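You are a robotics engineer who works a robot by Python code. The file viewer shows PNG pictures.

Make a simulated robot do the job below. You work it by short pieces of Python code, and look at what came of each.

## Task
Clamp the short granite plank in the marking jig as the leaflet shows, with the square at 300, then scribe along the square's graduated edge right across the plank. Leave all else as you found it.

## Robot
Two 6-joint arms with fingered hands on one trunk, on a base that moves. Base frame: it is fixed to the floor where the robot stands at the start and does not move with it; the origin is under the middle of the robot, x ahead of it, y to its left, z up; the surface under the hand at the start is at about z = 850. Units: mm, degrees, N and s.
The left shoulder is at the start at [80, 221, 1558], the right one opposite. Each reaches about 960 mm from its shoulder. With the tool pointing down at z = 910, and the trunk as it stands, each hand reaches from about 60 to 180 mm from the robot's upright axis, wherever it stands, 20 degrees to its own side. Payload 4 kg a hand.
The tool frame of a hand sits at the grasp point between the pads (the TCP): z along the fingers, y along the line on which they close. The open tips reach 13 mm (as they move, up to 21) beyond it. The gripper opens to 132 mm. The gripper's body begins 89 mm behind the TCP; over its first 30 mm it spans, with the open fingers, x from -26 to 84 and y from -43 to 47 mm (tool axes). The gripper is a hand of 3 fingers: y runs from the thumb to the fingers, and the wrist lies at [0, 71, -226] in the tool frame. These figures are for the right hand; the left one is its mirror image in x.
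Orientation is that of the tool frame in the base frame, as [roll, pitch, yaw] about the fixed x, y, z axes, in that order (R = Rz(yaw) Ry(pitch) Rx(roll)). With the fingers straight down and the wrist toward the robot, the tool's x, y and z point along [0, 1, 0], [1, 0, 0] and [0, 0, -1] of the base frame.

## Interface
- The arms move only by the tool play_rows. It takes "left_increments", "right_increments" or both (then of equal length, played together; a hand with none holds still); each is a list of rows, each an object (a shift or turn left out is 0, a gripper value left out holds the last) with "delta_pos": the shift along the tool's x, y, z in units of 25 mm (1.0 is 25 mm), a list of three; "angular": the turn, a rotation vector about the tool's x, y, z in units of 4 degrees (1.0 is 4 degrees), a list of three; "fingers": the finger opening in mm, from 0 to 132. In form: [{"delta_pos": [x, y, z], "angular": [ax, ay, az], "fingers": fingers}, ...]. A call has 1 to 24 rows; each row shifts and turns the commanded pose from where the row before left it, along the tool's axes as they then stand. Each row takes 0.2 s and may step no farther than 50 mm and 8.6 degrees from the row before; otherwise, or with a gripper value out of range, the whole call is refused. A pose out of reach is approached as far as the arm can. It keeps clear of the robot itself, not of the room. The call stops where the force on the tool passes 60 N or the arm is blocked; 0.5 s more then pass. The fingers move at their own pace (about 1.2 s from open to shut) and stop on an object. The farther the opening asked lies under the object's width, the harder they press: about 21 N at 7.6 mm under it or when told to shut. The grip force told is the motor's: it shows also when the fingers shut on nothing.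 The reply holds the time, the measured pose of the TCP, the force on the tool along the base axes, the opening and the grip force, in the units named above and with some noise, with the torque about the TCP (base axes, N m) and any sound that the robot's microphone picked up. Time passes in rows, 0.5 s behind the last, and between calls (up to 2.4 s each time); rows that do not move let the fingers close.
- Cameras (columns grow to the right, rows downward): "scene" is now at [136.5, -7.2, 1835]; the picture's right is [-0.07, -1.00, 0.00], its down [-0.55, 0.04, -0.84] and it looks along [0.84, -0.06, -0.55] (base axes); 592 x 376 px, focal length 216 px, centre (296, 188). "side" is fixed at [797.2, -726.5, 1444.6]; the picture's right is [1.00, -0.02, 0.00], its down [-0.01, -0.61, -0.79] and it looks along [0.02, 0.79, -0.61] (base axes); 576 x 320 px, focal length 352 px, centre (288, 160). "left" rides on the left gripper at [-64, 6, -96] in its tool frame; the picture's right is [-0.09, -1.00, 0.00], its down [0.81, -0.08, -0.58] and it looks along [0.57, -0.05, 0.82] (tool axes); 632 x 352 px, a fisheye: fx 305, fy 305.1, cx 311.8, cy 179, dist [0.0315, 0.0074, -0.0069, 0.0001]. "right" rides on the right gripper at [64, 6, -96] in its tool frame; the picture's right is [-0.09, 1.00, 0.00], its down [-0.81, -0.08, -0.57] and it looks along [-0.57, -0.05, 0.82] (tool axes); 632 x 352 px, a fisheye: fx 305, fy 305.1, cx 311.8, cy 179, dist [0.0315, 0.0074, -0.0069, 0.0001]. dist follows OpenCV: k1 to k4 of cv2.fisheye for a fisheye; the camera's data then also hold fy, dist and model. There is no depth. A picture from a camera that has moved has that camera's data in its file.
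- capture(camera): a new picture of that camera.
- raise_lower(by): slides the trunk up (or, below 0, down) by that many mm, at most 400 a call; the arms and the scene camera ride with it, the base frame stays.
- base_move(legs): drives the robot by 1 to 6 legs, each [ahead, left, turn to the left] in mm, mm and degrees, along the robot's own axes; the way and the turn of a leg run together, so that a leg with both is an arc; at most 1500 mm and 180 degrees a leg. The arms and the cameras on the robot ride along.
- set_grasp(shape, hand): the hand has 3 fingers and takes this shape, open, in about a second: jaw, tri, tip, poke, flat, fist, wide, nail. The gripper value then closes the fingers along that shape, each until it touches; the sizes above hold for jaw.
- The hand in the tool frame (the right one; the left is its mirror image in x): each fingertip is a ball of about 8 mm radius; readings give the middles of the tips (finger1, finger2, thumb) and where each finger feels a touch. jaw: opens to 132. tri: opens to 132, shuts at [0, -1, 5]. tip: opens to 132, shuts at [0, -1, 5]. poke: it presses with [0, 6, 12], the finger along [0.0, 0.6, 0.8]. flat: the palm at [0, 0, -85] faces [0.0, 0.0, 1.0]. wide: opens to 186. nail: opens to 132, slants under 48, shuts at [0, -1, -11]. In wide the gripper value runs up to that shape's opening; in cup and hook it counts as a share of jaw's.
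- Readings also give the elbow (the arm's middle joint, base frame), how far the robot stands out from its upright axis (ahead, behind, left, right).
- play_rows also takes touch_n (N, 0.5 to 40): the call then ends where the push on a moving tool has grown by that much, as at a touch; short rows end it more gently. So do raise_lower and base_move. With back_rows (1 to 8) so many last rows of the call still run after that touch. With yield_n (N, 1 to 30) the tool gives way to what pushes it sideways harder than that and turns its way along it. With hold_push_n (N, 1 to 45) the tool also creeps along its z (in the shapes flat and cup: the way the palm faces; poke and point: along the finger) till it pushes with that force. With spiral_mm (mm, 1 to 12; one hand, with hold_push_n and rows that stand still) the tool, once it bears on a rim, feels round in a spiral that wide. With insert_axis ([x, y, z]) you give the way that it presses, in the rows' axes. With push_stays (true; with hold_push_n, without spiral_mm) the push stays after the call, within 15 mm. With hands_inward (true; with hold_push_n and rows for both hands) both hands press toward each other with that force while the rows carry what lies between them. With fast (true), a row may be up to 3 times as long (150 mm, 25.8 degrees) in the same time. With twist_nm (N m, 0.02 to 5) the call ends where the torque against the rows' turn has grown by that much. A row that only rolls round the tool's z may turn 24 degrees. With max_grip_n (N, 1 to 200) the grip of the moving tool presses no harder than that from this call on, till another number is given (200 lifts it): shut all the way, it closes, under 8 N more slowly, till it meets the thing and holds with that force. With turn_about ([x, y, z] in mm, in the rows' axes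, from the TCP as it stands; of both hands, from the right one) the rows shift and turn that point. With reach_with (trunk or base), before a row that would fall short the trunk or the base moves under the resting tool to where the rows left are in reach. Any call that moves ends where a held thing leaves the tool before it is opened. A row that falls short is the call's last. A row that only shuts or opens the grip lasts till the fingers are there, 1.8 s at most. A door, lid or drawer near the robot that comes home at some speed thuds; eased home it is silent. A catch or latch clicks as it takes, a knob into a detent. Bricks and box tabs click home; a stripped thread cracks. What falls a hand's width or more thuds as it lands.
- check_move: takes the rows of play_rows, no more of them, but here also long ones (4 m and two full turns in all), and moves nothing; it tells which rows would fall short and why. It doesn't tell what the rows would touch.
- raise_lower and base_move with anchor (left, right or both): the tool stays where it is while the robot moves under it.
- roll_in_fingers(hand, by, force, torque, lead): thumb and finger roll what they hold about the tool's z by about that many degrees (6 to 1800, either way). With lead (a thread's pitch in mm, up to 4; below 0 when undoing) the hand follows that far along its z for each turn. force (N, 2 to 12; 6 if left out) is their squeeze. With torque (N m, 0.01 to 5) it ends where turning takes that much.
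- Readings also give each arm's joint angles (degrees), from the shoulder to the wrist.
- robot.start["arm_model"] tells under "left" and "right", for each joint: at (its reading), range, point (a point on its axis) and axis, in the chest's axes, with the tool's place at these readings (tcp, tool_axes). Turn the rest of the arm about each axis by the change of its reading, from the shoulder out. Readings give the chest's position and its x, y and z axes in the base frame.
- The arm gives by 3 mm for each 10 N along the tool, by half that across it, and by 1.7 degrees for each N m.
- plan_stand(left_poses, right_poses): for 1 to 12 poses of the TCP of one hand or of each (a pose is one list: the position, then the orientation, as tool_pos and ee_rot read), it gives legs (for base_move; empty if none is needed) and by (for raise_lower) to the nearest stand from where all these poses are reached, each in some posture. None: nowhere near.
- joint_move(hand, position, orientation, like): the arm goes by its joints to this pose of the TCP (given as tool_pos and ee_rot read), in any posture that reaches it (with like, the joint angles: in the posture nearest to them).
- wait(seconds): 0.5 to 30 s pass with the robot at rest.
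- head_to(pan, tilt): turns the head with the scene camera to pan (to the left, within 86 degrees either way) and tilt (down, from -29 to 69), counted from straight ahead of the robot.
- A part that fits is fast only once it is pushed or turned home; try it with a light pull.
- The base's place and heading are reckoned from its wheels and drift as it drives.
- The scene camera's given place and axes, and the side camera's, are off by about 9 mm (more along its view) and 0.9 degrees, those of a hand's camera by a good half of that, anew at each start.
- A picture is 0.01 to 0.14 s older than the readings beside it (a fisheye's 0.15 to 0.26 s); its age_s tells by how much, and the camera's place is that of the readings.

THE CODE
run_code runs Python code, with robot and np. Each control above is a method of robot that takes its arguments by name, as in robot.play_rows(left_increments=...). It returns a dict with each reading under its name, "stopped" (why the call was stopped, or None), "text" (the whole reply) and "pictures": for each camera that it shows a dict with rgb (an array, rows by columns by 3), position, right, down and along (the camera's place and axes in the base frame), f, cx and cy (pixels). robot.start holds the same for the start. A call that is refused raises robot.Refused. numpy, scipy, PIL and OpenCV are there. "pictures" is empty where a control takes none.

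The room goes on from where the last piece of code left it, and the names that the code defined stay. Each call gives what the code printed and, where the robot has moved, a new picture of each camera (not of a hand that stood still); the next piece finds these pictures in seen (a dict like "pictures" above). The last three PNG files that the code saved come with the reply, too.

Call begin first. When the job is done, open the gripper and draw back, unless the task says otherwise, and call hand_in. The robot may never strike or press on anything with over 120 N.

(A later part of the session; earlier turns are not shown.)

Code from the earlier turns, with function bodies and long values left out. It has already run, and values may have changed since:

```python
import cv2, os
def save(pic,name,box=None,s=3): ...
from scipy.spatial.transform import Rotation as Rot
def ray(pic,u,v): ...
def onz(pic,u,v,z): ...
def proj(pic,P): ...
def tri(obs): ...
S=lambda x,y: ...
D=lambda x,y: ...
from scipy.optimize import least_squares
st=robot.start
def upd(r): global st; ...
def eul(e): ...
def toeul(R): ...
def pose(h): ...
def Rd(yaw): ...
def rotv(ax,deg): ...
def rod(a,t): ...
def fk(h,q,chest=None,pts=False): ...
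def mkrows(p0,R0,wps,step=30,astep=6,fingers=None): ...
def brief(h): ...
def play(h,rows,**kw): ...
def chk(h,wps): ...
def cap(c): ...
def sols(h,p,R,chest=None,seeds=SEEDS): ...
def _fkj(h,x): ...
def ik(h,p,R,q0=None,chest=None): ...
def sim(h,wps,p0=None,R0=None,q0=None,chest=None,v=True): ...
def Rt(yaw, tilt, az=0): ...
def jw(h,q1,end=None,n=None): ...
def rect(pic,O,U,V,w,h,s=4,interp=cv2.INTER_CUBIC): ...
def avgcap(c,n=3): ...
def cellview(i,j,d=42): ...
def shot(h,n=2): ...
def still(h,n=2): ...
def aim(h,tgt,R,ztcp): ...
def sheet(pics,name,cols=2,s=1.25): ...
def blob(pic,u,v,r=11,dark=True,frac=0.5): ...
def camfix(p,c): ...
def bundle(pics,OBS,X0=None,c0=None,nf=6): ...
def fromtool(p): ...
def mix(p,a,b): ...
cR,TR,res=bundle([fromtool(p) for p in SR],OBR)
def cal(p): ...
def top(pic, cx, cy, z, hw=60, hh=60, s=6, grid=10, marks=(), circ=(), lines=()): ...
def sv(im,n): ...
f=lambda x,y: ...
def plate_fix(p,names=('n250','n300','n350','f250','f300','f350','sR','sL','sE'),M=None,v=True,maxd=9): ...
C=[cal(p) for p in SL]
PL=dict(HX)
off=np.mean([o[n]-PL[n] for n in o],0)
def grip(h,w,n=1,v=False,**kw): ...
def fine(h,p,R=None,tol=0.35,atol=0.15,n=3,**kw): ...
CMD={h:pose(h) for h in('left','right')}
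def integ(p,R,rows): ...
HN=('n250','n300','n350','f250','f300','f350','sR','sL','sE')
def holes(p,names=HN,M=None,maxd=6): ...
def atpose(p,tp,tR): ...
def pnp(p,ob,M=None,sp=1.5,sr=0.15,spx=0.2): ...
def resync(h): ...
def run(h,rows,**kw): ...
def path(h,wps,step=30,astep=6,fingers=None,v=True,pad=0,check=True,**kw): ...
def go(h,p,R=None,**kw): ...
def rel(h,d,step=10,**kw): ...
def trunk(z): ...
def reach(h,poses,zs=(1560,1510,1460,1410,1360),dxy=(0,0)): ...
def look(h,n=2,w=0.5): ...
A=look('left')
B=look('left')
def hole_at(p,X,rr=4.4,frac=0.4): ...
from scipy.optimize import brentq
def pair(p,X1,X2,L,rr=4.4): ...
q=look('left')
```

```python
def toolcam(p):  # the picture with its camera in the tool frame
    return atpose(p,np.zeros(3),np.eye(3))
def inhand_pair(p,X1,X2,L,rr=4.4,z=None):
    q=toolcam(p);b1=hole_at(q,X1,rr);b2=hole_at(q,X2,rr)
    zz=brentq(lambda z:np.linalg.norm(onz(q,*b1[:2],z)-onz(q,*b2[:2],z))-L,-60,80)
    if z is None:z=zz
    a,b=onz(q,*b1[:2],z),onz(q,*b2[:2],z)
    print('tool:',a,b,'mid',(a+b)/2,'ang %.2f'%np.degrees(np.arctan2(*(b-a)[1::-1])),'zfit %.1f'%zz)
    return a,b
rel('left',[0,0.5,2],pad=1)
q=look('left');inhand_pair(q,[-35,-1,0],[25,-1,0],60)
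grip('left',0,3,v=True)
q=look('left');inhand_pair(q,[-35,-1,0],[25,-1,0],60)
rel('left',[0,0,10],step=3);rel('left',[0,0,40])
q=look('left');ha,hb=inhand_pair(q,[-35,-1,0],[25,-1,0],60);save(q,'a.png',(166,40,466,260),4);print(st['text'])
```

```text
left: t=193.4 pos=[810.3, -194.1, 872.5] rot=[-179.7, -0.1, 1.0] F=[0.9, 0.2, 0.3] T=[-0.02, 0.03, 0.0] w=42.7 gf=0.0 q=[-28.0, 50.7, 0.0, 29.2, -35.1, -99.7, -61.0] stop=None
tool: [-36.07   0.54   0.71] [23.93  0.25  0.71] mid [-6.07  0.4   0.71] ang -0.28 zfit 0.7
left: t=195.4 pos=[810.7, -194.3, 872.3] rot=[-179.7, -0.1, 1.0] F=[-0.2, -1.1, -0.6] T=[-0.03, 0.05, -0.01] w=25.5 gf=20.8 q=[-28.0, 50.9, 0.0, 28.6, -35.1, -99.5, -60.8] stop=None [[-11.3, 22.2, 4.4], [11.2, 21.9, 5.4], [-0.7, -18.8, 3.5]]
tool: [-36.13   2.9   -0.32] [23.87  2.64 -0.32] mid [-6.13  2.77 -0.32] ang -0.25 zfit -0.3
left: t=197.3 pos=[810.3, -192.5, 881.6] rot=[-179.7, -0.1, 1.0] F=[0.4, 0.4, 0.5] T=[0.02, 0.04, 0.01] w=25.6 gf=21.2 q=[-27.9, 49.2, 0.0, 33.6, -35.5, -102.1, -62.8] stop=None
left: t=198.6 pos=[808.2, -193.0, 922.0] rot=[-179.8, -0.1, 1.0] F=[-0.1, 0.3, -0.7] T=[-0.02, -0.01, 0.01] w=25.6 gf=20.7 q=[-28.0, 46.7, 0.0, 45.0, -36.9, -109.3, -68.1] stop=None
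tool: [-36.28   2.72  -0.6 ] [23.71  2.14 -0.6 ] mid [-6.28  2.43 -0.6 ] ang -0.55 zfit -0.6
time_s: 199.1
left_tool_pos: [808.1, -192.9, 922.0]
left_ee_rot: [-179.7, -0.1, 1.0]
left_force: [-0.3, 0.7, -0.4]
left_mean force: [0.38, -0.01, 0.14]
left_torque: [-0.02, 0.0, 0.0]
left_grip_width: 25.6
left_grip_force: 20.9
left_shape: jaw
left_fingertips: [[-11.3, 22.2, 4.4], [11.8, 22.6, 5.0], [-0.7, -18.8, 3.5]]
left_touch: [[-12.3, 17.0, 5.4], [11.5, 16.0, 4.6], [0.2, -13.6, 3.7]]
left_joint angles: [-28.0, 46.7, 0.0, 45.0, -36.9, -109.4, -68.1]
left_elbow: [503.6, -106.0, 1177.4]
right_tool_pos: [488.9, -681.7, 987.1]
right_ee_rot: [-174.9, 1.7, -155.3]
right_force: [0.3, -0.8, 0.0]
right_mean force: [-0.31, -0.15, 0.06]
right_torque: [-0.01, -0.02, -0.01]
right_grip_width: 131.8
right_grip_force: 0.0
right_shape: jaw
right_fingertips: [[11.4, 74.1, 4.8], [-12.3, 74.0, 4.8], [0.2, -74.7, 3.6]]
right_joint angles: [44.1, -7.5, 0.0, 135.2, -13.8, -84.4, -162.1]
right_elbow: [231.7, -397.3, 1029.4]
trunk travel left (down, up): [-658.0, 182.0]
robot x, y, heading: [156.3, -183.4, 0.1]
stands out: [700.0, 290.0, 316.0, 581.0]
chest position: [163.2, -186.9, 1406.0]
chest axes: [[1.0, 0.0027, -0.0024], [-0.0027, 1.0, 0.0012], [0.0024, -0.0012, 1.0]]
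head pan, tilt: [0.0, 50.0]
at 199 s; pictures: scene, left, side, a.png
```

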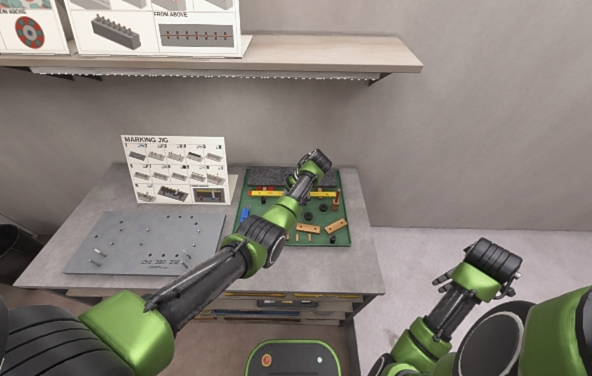

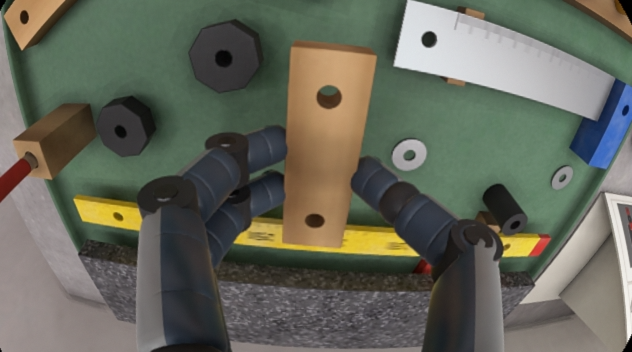

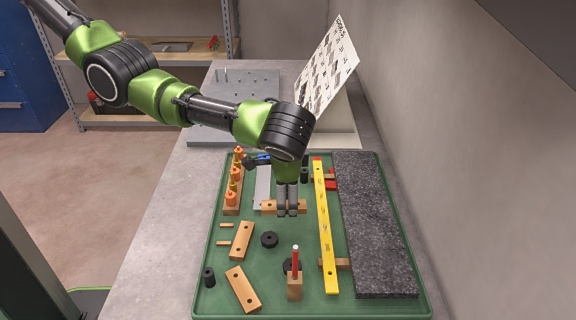

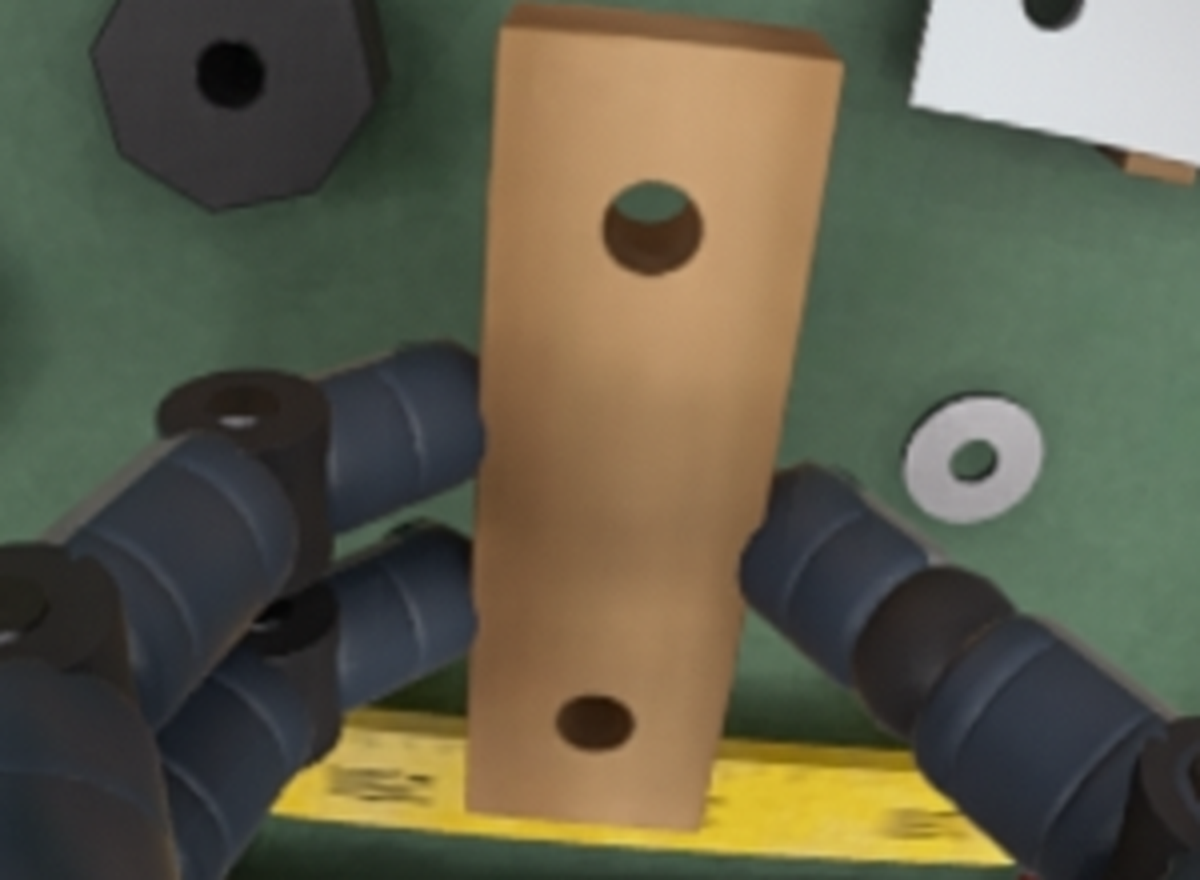

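```python
def fitpose(q,M,U,x0=(0,0,0,0,0,0)):
    M=np.array(M,float);U=np.array(U,float)
    T=lambda x:M@Rot.from_rotvec(np.radians(x[3:])).as_matrix().T+x[:3]
    s=least_squares(lambda x:(proj(q,T(x))-U).ravel(),np.array(x0,float))
    print('pose',s.x,'rms %.2f'%np.sqrt(np.mean(s.fun**2)));return s.x
cr=lambda pts,x0=166,y0=40,k=4:[(x0+(x+.5)/k-.5,y0+(y+.5)/k-.5) for x,y in pts]
MB=[[-48,15,0],[-48,-15,0],[48,15,0],[48,-15,0],[-48,15,16],[-48,-15,16],[-30,0,0],[30,0,0]]
fitpose(toolcam(q),MB,cr([(540,40),(884,77),(490,827),(724,836),(547,10),(845,40),(691,242),(623,732)]))
fitpose(toolcam(q),MB,cr([(500,27),(843,62),(467,810),(698,830),(517,5),(822,30),(653,227),(595,723)]))
path('left',[([790,-150,965],Rd(-12)),([720,100,985],Rd(-5)),([650,360,950],Rd(-1))]);
q=look('left');inhand_pair(q,ha,hb,60)
ob=holes(q);q2,x,e=pnp(q,ob);print(ob,x,e)
```

```text
pose [-4.59 -1.29  0.34 -0.46  0.43 -0.26] rms 0.37
pose [-5.08  2.16  1.59  2.9   0.62 -0.54] rms 0.61
left: t=204.9 pos=[648.9, 358.9, 947.6] rot=[-179.8, -0.1, -1.1] F=[-0.2, 0.1, -0.4] T=[0.0, 0.03, 0.01] w=25.3 gf=21.2 q=[31.6, 18.2, 0.0, 97.3, -32.7, -90.6, -130.6] stop=None
tool: [-35.38   1.66   0.14] [24.62  1.36  0.14] mid [-5.38  1.51  0.14] ang -0.29 zfit 0.1
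[('n250', 311.2476874830791, 25.41010513491562), ('n300', 225.20396032293, 21.55800187063109), ('n350', 148.3073880831663, 24.254740989663166), ('sL', 494.8285714285714, 219.4451388888889), ('sE', 573.0296047963673, 164.39405065985525)] [ 0.79  1.86  0.17 -0.08  0.03 -0.09] 0.0730015147755155
at 205 s; pictures: scene, left, side
```

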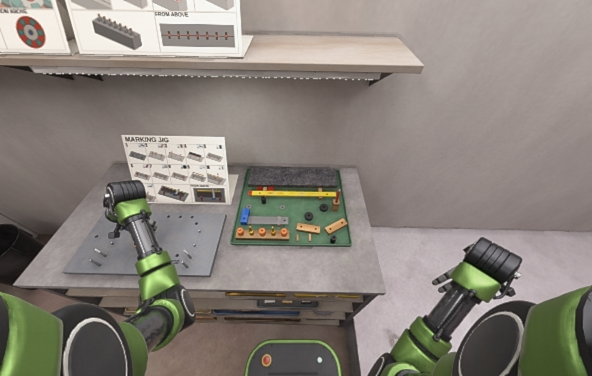

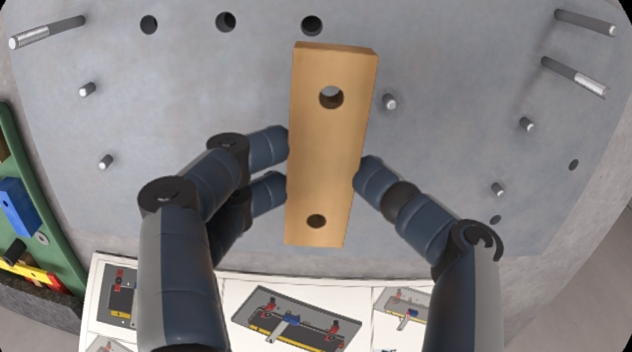

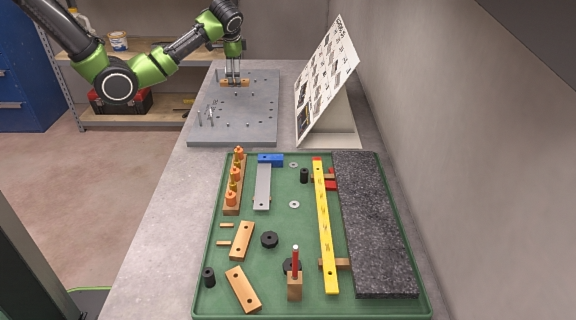

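```python
from scipy.ndimage import map_coordinates,gaussian_filter
def seg(a,b,n=12,lo=0.04,hi=0.96):
    a=np.array(a,float);b=np.array(b,float);t=np.linspace(lo,hi,n)[:,None]
    return np.c_[a+(b-a)*t,np.tile((b-a)/np.linalg.norm(b-a),(n,1))]
def circ(c,r,n=16,a0=0,a1=360):
    t=np.radians(np.linspace(a0,a1,n,endpoint=(a1-a0)<360))
    return np.c_[c[0]+r*np.cos(t),c[1]+r*np.sin(t),np.full(n,c[2]),-np.sin(t),np.cos(t),np.zeros(n)]
def xf(x,P_): return P_@Rot.from_rotvec(np.radians(x[3:6])).as_matrix().T+x[:3]
def findedges(img,U,N,w):
    s=np.arange(-w-1,w+1.01,.25);T=np.c_[-N[:,1],N[:,0]];prof=0
    for o in(-1,0,1):
        XY=U[:,None,:]+N[:,None,:]*s[None,:,None]+o*T[:,None,:]
        prof=prof+np.stack([map_coordinates(img[...,c],[XY[...,1],XY[...,0]],order=1,mode='nearest') for c in range(3)],-1)/3
    g=np.linalg.norm(prof[:,8:]-prof[:,:-8],axis=2);sc_=s[4:-4]
    g2=g*np.exp(-(sc_/(w*1.2))**2/2)
    k=g2.argmax(1);idx=np.arange(len(k));d=np.zeros(len(k))
    for i in idx:
        lo,hi=max(0,k[i]-5),min(len(sc_),k[i]+6);ww=np.maximum(g[i,lo:hi]-.7*g[i,lo:hi].max(),1e-6);d[i]=(ww*sc_[lo:hi]).sum()/ww.sum()
    ok=(g[idx,k]>7)&(U[:,0]>3)&(U[:,0]<img.shape[1]-4)&(U[:,1]>3)&(U[:,1]<img.shape[0]-4)
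    return d,ok
def edgefit(qs,model,x0,sig,ws=(4,3,2,2),v=True,show=None,k=4):
    # model(x,q)-> Nx6 points+tangents in q's frame ; sig: prior sigmas
    if isinstance(qs,dict):qs=[qs]
    x=np.array(x0,float);x0=x.copy();sig=np.array(sig,float)
    imgs=[gaussian_filter(q['rgb'].astype(np.float32),(.5,.5,0)) for q in qs]
    for w in ws:
        D=[]
        for q,img in zip(qs,imgs):
            M=model(x,q);U=proj(q,M[:,:3]);T=proj(q,M[:,:3]+.2*M[:,3:])-U;T/=np.linalg.norm(T,axis=1)[:,None];N=np.c_[T[:,1],-T[:,0]]
            d,ok=findedges(img,U,N,w);D.append((U+N*d[:,None],N,ok))
        def fn(x): return np.concatenate([(((proj(q,model(x,q)[:,:3])-E)*N).sum(1))[ok]/.3 for q,(E,N,ok) in zip(qs,D)]+[(x-x0)/sig])
        s=least_squares(fn,x,loss='soft_l1',f_scale=1.0);x=s.x
    r=s.fun[:-len(x)]*.3
    if v:print('fit',x,'n',len(r),'med %.2f'%np.median(np.abs(r)),'sd',np.sqrt(np.diag(np.linalg.inv(s.jac.T@s.jac))))
    if show:
        out=[]
        for q,(E,N,ok) in zip(qs,D):
            U=proj(q,model(x,q)[:,:3]);im=cv2.resize(q['rgb'],None,fx=k,fy=k,interpolation=cv2.INTER_CUBIC)
            for u,o in zip(U,ok):cv2.circle(im,(int((u[0]+.5)*k),int((u[1]+.5)*k)),1,(0,255,0) if o else(255,0,0),-1)
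            lo=np.maximum((U.min(0)-25)*k,0).astype(int);hi=((U.max(0)+25)*k).astype(int);out.append(im[lo[1]:hi[1],lo[0]:hi[0]])
        H=max(o.shape[0] for o in out);sv(np.hstack([np.pad(o,((0,H-o.shape[0]),(0,0),(0,0))) for o in out]),show)
    return x
def rigid(M):
    def m(x,q):
        R=Rot.from_rotvec(np.radians(x[3:6])).as_matrix();return np.c_[M[:,:3]@R.T+x[:3],M[:,3:]@R.T]
    return m
# bearer, tool-like axes (z down), origin top centre
EB=np.vstack([seg([-48,15,0],[-18,15,0],8),seg([22,15,0],[48,15,0],8),seg([-48,-15,0],[-8,-15,0],8),seg([15,-15,0],[48,-15,0],8),seg([-48,-15,0],[-48,15,0],10),seg([48,-15,0],[48,15,0],10),seg([-48,-15,16],[-48,15,16],10),circ([-30,0,0],4.4),circ([30,0,0],4.4)])
xb=edgefit(toolcam(q),rigid(EB),[-5,1.5,.5,2,0,-.3],[3,3,3,5,3,3],show='a.png')
Cp=[]
for p in C:
    p=dict(p);p['tp']=p['tp']+off;p['position']=p['position']+off;p=atpose(p,p['tp'],p['tR']);ob=holes(p)
    if len(ob)>=3:Cp.append(pnp(p,ob)[0])
ims=[]
for n in('pRn','pRf','pMn','pMf','pLn','pLf'):
    row=[top(p,PL[n][0],PL[n][1],881.3,10,10,8,0,marks=[PL[n]]) for p in Cp+[q2]];ims.append(np.hstack(row))
sv(np.vstack(ims),'b.png')
```

```text
fit [-5.1   1.46  0.89  1.61  0.69 -0.51] n 94 med 0.26 sd [0.04 0.03 0.12 0.6  0.13 0.05]
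at 205 s; pictures: a.png, b.png
```

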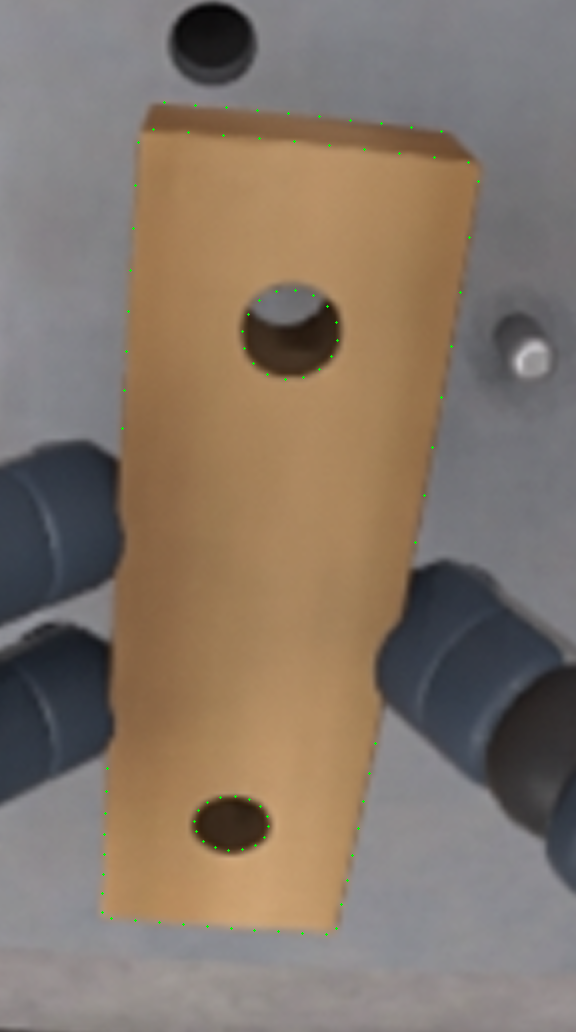

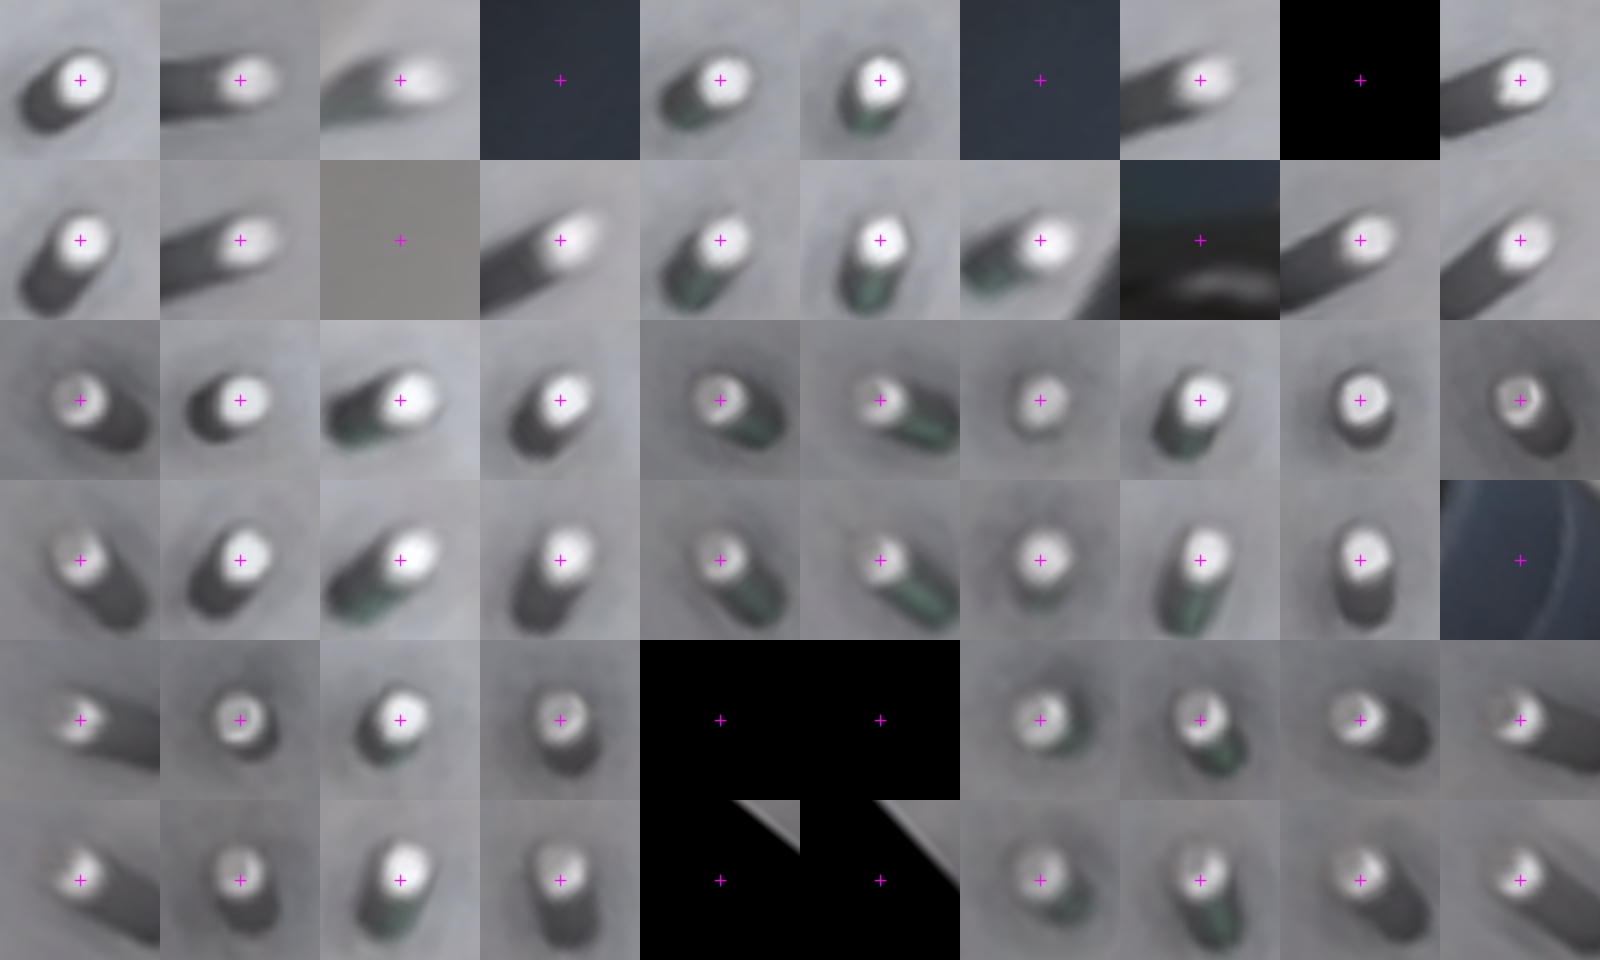

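```python
def cyl(c,r,z0,z1,q,n=5,base=True):
    d=q['position'][:2]-np.array(c[:2]);a=np.degrees(np.arctan2(d[1],d[0]));al=np.degrees(np.arccos(min(.99,r/np.linalg.norm(d))));out=[]
    for s in(1,-1):
        t=np.radians(a+s*al);x,y=c[0]+r*np.cos(t),c[1]+r*np.sin(t);out.append(seg([x,y,z0],[x,y,z1],n))
    if base:out.append(circ([c[0],c[1],z0],r,7,a-70,a+70))
    return np.vstack(out)
def clear(p,X):
    u,v=proj(p,X)
    if not(12<u<620 and 12<v<340):return False
    c=p['rgb'][int(v)-7:int(v)+8,int(u)-7:int(u)+8].astype(float).mean(2)
    return np.percentile(c,60)>85
ZP=871.3
th=np.radians(-1.14)
def toplate(X): d=np.array(X)[:2]-PL['n300'][:2];return np.array([d[0]*np.cos(th)+d[1]*np.sin(th),-d[0]*np.sin(th)+d[1]*np.cos(th)])
for n in('pRn','pRf','pMn','pMf','pLn','pLf','postL','postR','studL','studR'):
    qs=[p for p in Cp+[q2] if clear(p,PL[n]) and clear(p,[PL[n][0],PL[n][1],ZP])]
    h=8 if n[1] in'RML' else 35
    x=edgefit(qs,lambda x,q:cyl(x[:2],x[2],ZP,ZP+h,q,5 if h==8 else 12),[PL[n][0],PL[n][1],4],[3,3,1],v=False,ws=(3,2,2,1.5))
    print(n,len(qs),x,toplate(x));PL[n]=np.r_[x[:2],PL[n][2]]
for n in HN:print(n,toplate(PL[n]))
```

```text
pRn 7 [634.56 197.2    3.91] [  40.38 -103.36]
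pRf 9 [695.   195.88   3.97] [ 100.84 -103.47]
pMn 10 [638.14 402.75   3.57] [ 39.88 102.22]
pMf 9 [698.63 401.81   3.79] [100.36 102.49]
pLn 8 [639.68 512.8    3.15] [ 39.22 212.28]
pLf 8 [700.5  512.37   3.7 ] [100.04 213.06]
postL 5 [556.94 514.85   3.93] [-43.54 212.68]
postR 5 [551.02 199.22   3.97] [ -43.18 -103.  ]
studL 8 [592.09 514.36   3.78] [ -8.39 212.9 ]
studR 6 [586.38 198.14   3.7 ] [  -7.81 -103.38]
n250 [-0.05 50.2 ]
n300 [0. 0.]
n350 [  0.04 -50.06]
f250 [168.42  50.1 ]
f300 [168.39  -0.01]
f350 [168.93 -50.14]
sR [138.36 -78.31]
sL [137.68 233.08]
sE [ 69.5  295.36]
at 205 s; pictures: none, as the robot has not moved
```

```python
NOM=dict(n250=(0,50),n300=(0,0),n350=(0,-50),f250=(168.4,50),f300=(168.4,0),f350=(168.4,-50),sR=(138.2,-78.3),sL=(138,233),sE=(69.7,295.2),pRn=(40.2,-103.3),pRf=(100.4,-103.3),pMn=(40,102.3),pMf=(100.2,102.4),pLn=(39.9,212.7),pLf=(100,212.8),postL=(-43.3,212.7),postR=(-43.2,-103.2),studL=(-8.2,212.8),studR=(-8,-103.3))
PO=np.array([PL['n300'][0],PL['n300'][1],ZP]);PA=-1.14
def W(u,v,h=0):
    a=np.radians(PA);return PO+np.array([u*np.cos(a)-v*np.sin(a),u*np.sin(a)+v*np.cos(a),h])
def WN(n,h=0):return W(*NOM[n],h)
FEAT={n:'hole' for n in HN};FEAT.update({n:'pin' for n in('pRn','pRf','pMn','pMf','pLn','pLf')});FEAT.update({n:'post' for n in('postL','postR','studL','studR')})
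FM=[np.array(x,np.float32) for x in([(130,185),(205,125),(300,112),(300,215),(240,265),(228,352),(130,352)],[(335,150),(385,148),(482,212),(512,228),(512,352),(418,352),(418,250),(335,200)])]
FMO=[np.array(x,np.float32) for x in([(92,195),(115,135),(160,112),(186,165),(222,352),(115,352)],[(452,165),(497,160),(536,250),(522,352),(428,352)])]
def masked(U,polys,m=3): return np.array([any(cv2.pointPolygonTest(P_,(float(u),float(v)),True)>-m for P_ in polys) for u,v in U])
def platemodel(q,polys):
    M=[];used=[]
    for n,k in FEAT.items():
        c=WN(n)
        m=circ(c,6.25,12) if k=='hole' else cyl(c,3.9,ZP,ZP+8,q,3) if k=='pin' else cyl(c,3.9,ZP,ZP+30,q,4) if k=='post' else k(c,q)
        U=proj(q,m[:,:3]);ok=(U[:,0]>14)&(U[:,0]<618)&(U[:,1]>5)&(U[:,1]<346)&~masked(U,polys)
        if ok.mean()>.6 and np.linalg.norm(c-q['position'])<330:M.append(m[ok]);used.append(n)
    return np.vstack(M),used
def track(q,polys,show=None,v=True,ws=(6,4,2,2)):
    # returns picture with corrected tool pose (in the map's frame)
    M,used=platemodel(q,polys);c=q['tp'].copy();M=M.copy();M[:,:3]-=c
    x=edgefit(q,rigid(M),np.r_[c,0,0,0],[1.5,1.5,1.5,.15,.15,.2],ws=ws,v=False,show=show,k=2)
    Ri=Rot.from_rotvec(np.radians(x[3:])).as_matrix().T
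    q2=atpose(q,c+Ri@(q['tp']-x[:3]),Ri@q['tR'])
    if v:print('track',used,'d',q2['tp']-q['tp'],-x[3:])
    return q2
def lookc(h,n=2,w=0.5):
    upd(robot.wait(seconds=w));s=shot(h,n);tm=(s['tp']+CMD[h][0])/2
    R=Rot.from_rotvec(.5*Rot.from_matrix(s['tR']@CMD[h][1].T).as_rotvec()).as_matrix()@CMD[h][1]
    return atpose(s,tm,R)
def hull(q,P_): return cv2.convexHull(proj(q,P_).astype(np.float32))[:,0]
def box(lo,hi): return np.array([[x,y,z] for x in(lo[0],(lo[0]+hi[0])/2,hi[0]) for y in(lo[1],hi[1]) for z in(lo[2],hi[2])],float)
def Rx_(x): return Rot.from_rotvec(np.radians(x[3:6])).as_matrix()
def toolfor(xh,Pw,Rw,ref=(0,0,0)):
    # tool pose that puts the part's point ref at Pw with part orientation Rw
    R=Rw@Rx_(xh).T;return np.array(Pw,float)-R@xf(xh,np.array(ref,float)),R
def bearer_err(n1,n2,show=None):
    global xb
    q=lookc('left');xb=edgefit(toolcam(q),rigid(EB),xb,[3,3,3,3,2,3],v=False)
    q2=track(q,FM+[hull(toolcam(q),xf(xb,box([-48,-15,0],[48,15,16])))],show=show)
    H=q2['tp']+xf(xb,np.array([[-30,0,16],[30,0,16.]]))@q2['tR'].T
    e=H-np.array([WN(n1),WN(n2)]);print('xb',xb,'err',e[0],e[1]);return e,q2
mid=(WN('pMn')+WN('pMf'))/2
p,R=toolfor(xb,mid+[0,0,16],Rd(PA),(0,0,16))
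go('left',p+[0,0,25],R);go('left',p,R,step=8)
e,q2=bearer_err('pMn','pMf','a.png')
```

```text
left: t=206.4 pos=[673.3, 405.0, 926.9] rot=[178.5, 0.8, -1.5] F=[-0.1, 0.0, -0.3] T=[-0.02, -0.01, -0.04] w=25.3 gf=20.6 q=[34.8, 25.0, 0.0, 83.8, -30.4, -84.7, -130.5] stop=None
left: t=207.8 pos=[672.7, 402.7, 904.3] rot=[178.5, 0.7, -1.6] F=[-0.4, -0.1, -0.3] T=[-0.01, -0.02, -0.02] w=25.3 gf=20.5 q=[34.7, 24.1, 0.0, 81.2, -30.7, -81.6, -128.7] stop=None
track ['f350', 'sR', 'sE', 'pRf', 'pLn', 'pLf', 'studL'] d [ 0.11  1.8  -1.06] [-0.06  0.08 -0.1 ]
xb [-5.03  1.46  1.15  0.25  0.77 -0.39] err [-0.18  1.1  14.77] [-0.38  0.81 14.82]
at 208 s; pictures: scene, left, side, a.png
```

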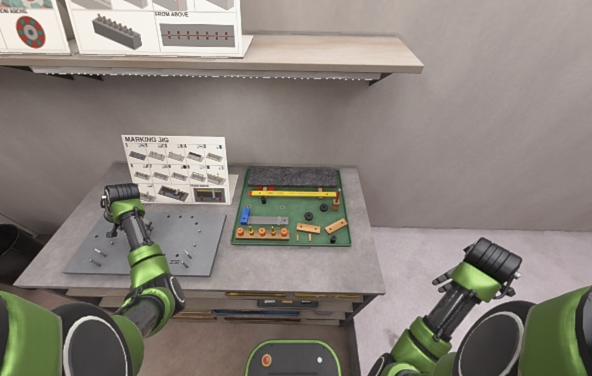

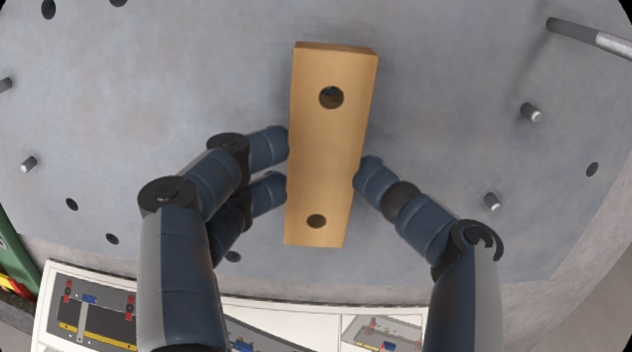

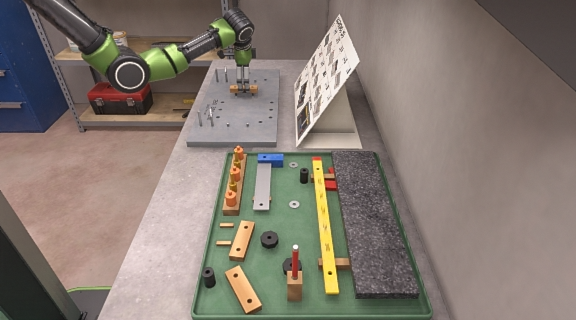

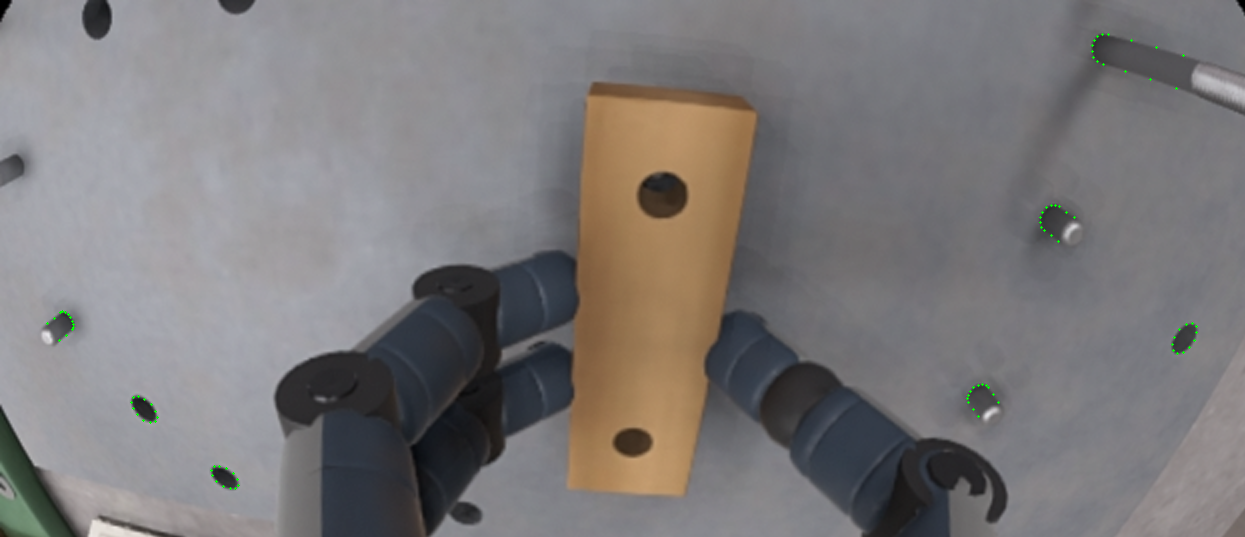

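```python
def nudge(h,d,yaw=0,about=None,pad=1,v=False,**kw):
    p,R=CMD[h];Q=rotv([0,0,1],yaw) if yaw else np.eye(3);c=p if about is None else np.array(about,float)
    return path(h,[(c+Q@(p-c)+np.array(d,float),Q@R)],step=8,astep=3,pad=pad,v=v,**kw)
nudge('left',[.3,-1,0],.25)
e,q2=bearer_err('pMn','pMf')
r=rel('left',[0,0,-18],step=1.2,touch_n=4)
e,q2=bearer_err('pMn','pMf','a.png');print(st['left_mean force'])
```

```text
track ['f350', 'sR', 'sE', 'pRf', 'pLn', 'pLf', 'studL'] d [ 0.48  0.73 -1.43] [-0.12  0.04 -0.24]
xb [-5.03  1.46  1.15  0.23  0.79 -0.39] err [ 0.76 -0.42 14.67] [ 0.56 -0.72 14.77]
left: t=212.4 pos=[673.4, 402.0, 887.4] rot=[178.6, 0.6, -1.6] F=[-0.2, 0.8, 0.4] T=[0.01, 0.01, 0.0] w=25.4 gf=21.1 q=[34.6, 23.7, 0.0, 79.1, -31.0, -79.5, -127.2] stop=None
track ['n350', 'f350', 'sR', 'sE', 'pRf', 'pLn', 'pLf', 'studL'] d [0.41 1.14 0.44] [-0.05  0.06 -0.23]
xb [-5.05  1.41  0.93  0.54  0.74 -0.43] err [ 0.65 -0.37 -1.  ] [ 0.45 -0.61 -0.97]
[-0.36, 0.66, 1.4]
at 213 s; pictures: scene, left, side, a.png
```

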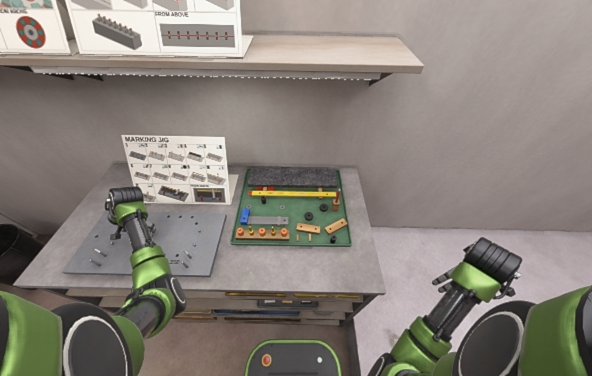

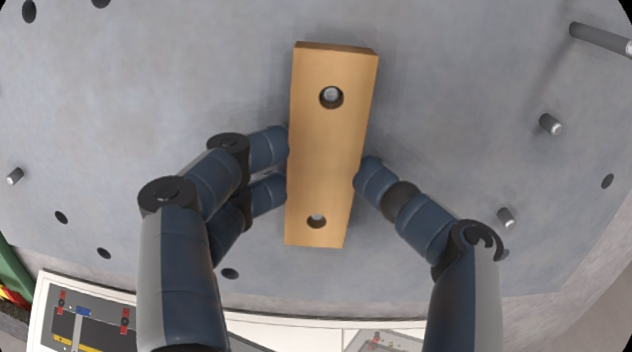

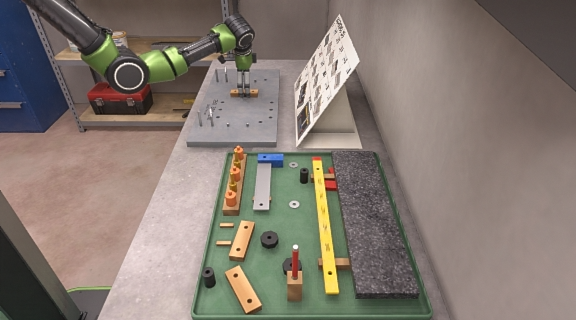

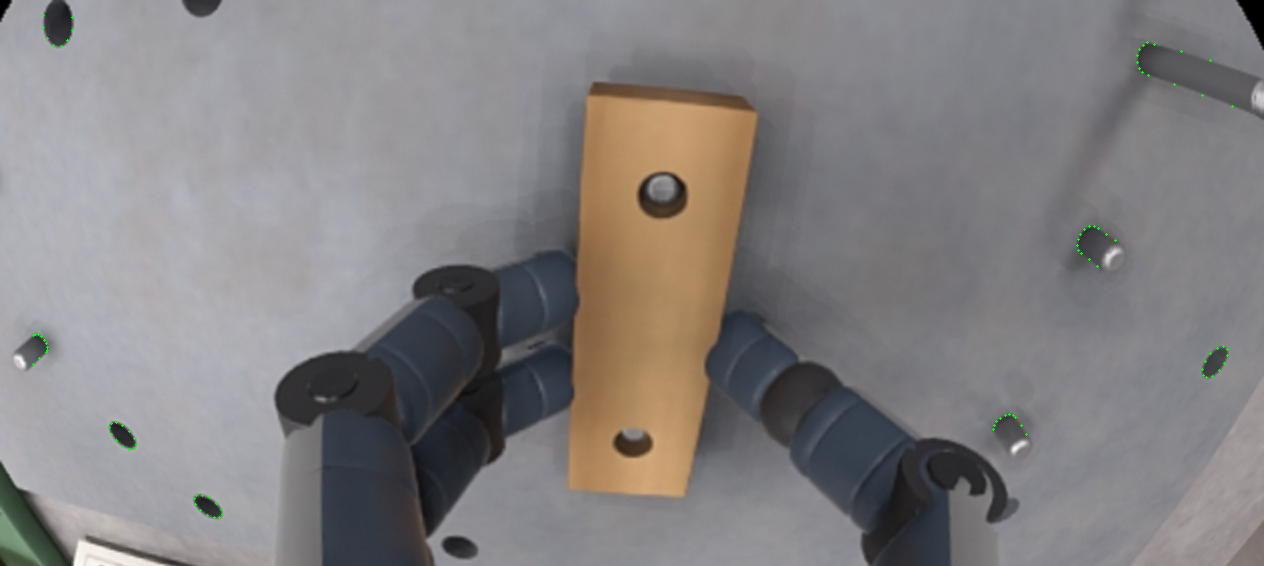

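```python
r=rel('left',[0,0,-4],step=.7,touch_n=4)
e,q2=bearer_err('pMn','pMf');print(st['left_mean force'])
grip('left',46,2);rel('left',[0,0,30]);q=lookc('left');pair(q,WN('pMn',15.5),WN('pMf',15.5),60)
save(q,'a.png',(166,0,466,260),3)
path('left',[([680,330,990],Rd(-5)),([670,0,1000],Rd(-35)),([670,-270,990],Rd(-60))]);grip('left',132)
A=lookc('left');a,b=pair(A,TR['b1n']+[0,0,5],TR['b1f']+[0,0,5],60);a2,b2=pair(A,TR['b2r']+[0,0,5],TR['b2l']+[0,0,5],60)
sv(top(A,740,-320,873,110,110,5),'b.png')
```

```text
left: t=214.5 pos=[673.5, 402.0, 887.3] rot=[178.6, 0.7, -1.6] F=[0.1, -0.1, 1.6] T=[0.03, 0.01, 0.02] w=25.4 gf=21.0 q=[34.5, 23.7, 0.0, 79.1, -31.1, -79.5, -127.2] stop=stopped in row 5 (left hand): the force on the tool changed by as much as was asked; the commanded pose now lies on the row's line, as far along as the tool got
track ['n350', 'f350', 'sR', 'sE', 'pRf', 'pLn', 'pLf', 'studL'] d [0.43 1.26 0.45] [-0.06  0.08 -0.23]
xb [-5.05  1.44  0.88  0.59  0.78 -0.46] err [ 0.74 -0.14 -1.  ] [ 0.53 -0.36 -0.94]
[-0.16, 0.01, 2.26]
left: t=218.1 pos=[674.3, 402.8, 916.9] rot=[178.6, 0.6, -1.6] F=[-0.2, 0.8, 0.0] T=[-0.01, -0.02, 0.0] w=45.9 gf=0.0 q=[34.7, 24.4, 0.0, 82.8, -30.6, -83.3, -129.6] stop=None
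[637.65 402.58 889.06] [697.58 399.76 889.06] mid [667.62 401.17 889.06] ang -2.69 [19.2  9.8]
left: t=225.9 pos=[673.1, -269.6, 991.4] rot=[180.0, -0.2, -60.2] F=[-0.4, 0.0, 0.6] T=[0.02, -0.01, 0.02] w=45.9 gf=0.1 q=[-42.7, 24.1, 0.0, 96.0, -38.9, -102.3, -122.3] stop=None
[ 709.48 -331.56  872.42] [ 739.2  -383.68  872.42] mid [ 724.34 -357.62  872.42] ang -60.30 [9.3 9. ]
[ 709.01 -271.43  871.98] [ 719.72 -212.39  871.98] mid [ 714.37 -241.91  871.98] ang 79.71 [8.7 8.8]
at 228 s; pictures: scene, left, side, a.png, b.png
```

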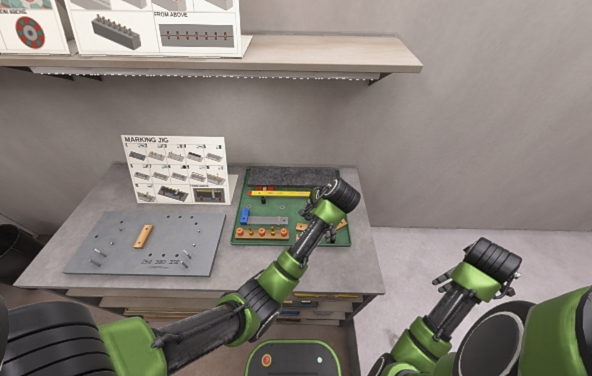

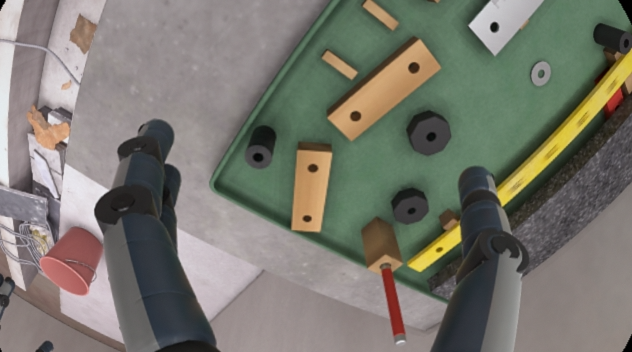

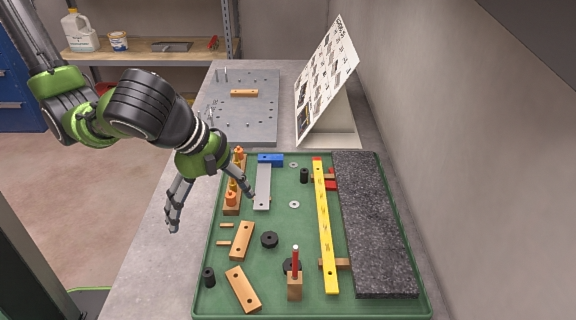

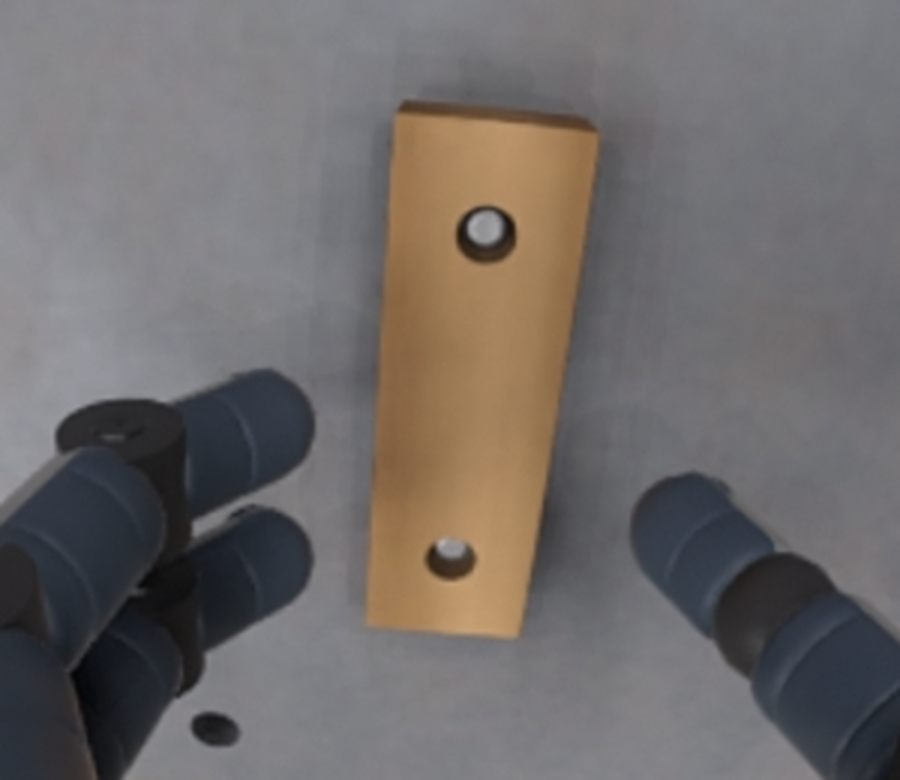

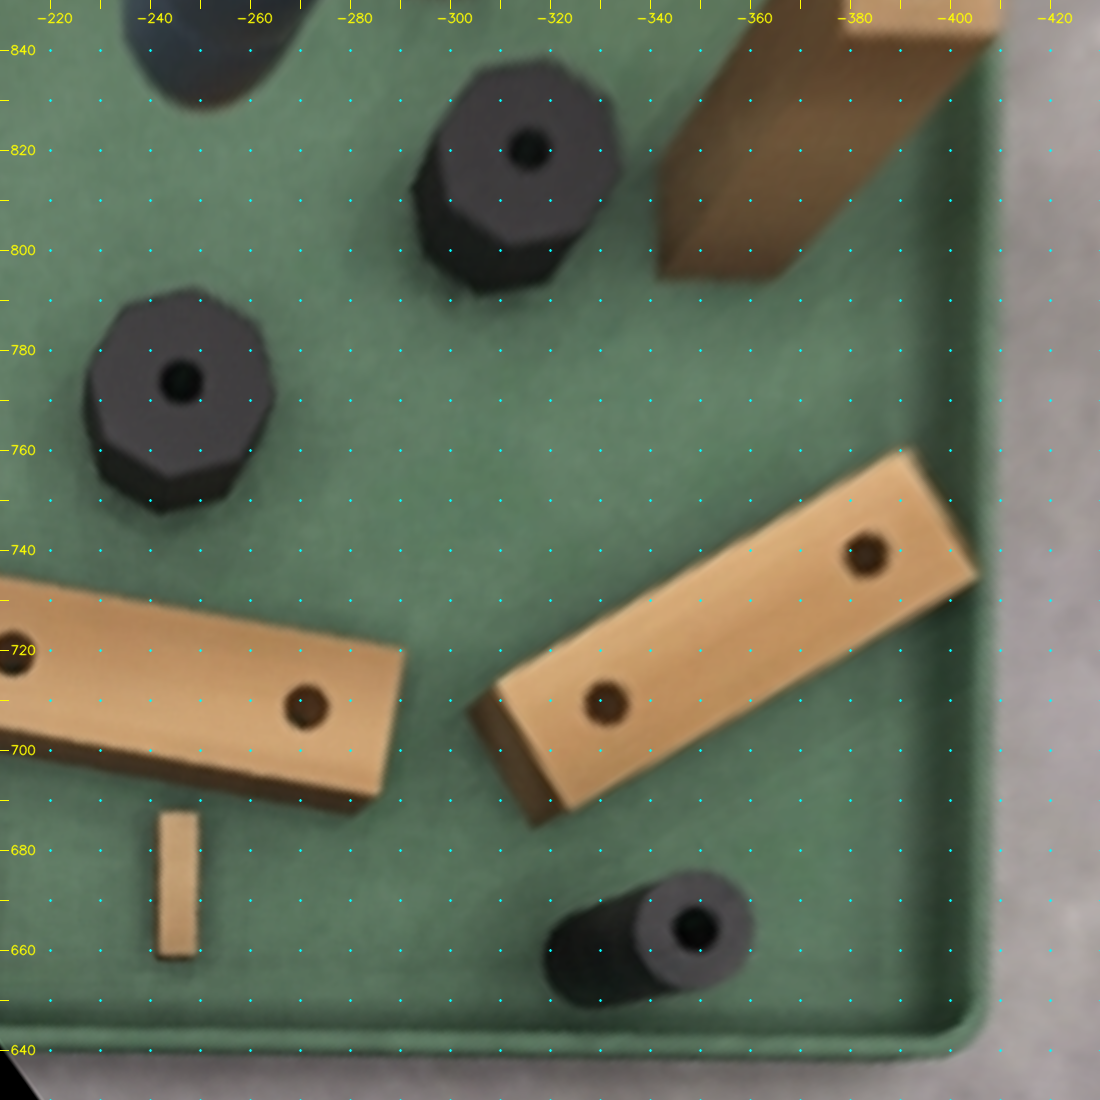

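```python
EB=np.vstack([seg([-48,15,0],[-18,15,0],8),seg([22,15,0],[48,15,0],8),seg([-48,-15,0],[-8,-15,0],8),seg([15,-15,0],[48,-15,0],8),seg([-48,-15,0],[-48,15,0],10),seg([48,-15,0],[48,15,0],10),seg([-48,-15,15],[-48,15,15],10),circ([-30,0,0],4.5),circ([30,0,0],4.5)])
def pick_bearer(c,yaw,zfloor=856.5,hover=40):
    global xb
    d=np.array([np.cos(np.radians(yaw)),np.sin(np.radians(yaw)),0]);c=np.array(c,float);c[2]=zfloor+15.5
    grip('left',44,2);go('left',c+[0,0,hover],Rd(yaw),step=20,v=False)
    q=lookc('left');a,b=pair(q,c-30*d,c+30*d,60)
    yaw2=np.degrees(np.arctan2(*(b-a)[1::-1]));m=(a+b)/2+(CMD['left'][0]-q['tp']);m[:2]+=np.array([-d[1],d[0]])*1.0
    path('left',[([m[0],m[1],zfloor+38],Rd(yaw2)),([m[0],m[1],zfloor+24],None)],step=8,v=False)
    rel('left',[0,0,-16],step=1.5,touch_n=3)
    assert abs(st['left_tool_pos'][2]-zfloor-14)<3
    rel('left',[0,0,1.5],v=False);grip('left',0,2,v=True)
    rel('left',[0,0,10],step=3,v=False);rel('left',[0,0,40])
    q=lookc('left');a,b=inhand_pair(q,[-30,1,0],[30,1,0],60);m=(a+b)/2
    xb=edgefit(toolcam(q),rigid(EB),[m[0],m[1],m[2],1,0,0],[3,3,3,3,2,3],show='a.png')
pick_bearer([724.3,-357.6,0],-60.3)
```

```text
[ 711.48 -332.19  872.16] [ 741.03 -384.41  872.16] mid [ 726.26 -358.3   872.16] ang -60.49 [9.  8.7]
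left: t=236.1 pos=[728.4, -360.2, 870.7] rot=[180.0, -0.1, -60.7] F=[0.1, 0.1, -0.3] T=[0.0, 0.03, 0.0] w=44.4 gf=0.2 q=[-45.3, 38.2, 0.0, 52.0, -38.9, -80.1, -102.1] stop=stopped in row 9 (left hand): the force on the tool changed by as much as was asked; the commanded pose now lies on the row's line, as far along as the tool got
left: t=238.0 pos=[728.2, -359.4, 870.8] rot=[180.0, -0.1, -60.7] F=[-0.5, -0.4, 0.4] T=[-0.01, -0.01, 0.0] w=25.7 gf=20.6 q=[-45.4, 38.0, 0.0, 52.5, -38.9, -80.4, -102.2] stop=None [[-12.0, 22.6, 4.6], [12.1, 20.4, 4.6], [-0.9, -18.8, 2.1]]
left: t=240.5 pos=[728.0, -358.1, 921.6] rot=[180.0, -0.1, -60.7] F=[-0.6, -0.1, 0.1] T=[-0.03, 0.03, -0.01] w=25.8 gf=21.2 q=[-45.3, 37.7, 0.0, 61.4, -38.3, -87.1, -107.7] stop=None
tool: [-31.84   2.    -1.39] [28.16  1.73 -1.39] mid [-1.84  1.86 -1.39] ang -0.27 zfit -1.4
fit [-1.07  1.75 -0.32  1.89  0.15 -0.16] n 94 med 0.27 sd [0.05 0.03 0.12 0.5  0.13 0.04]
at 241 s; pictures: scene, left, side, a.png
```

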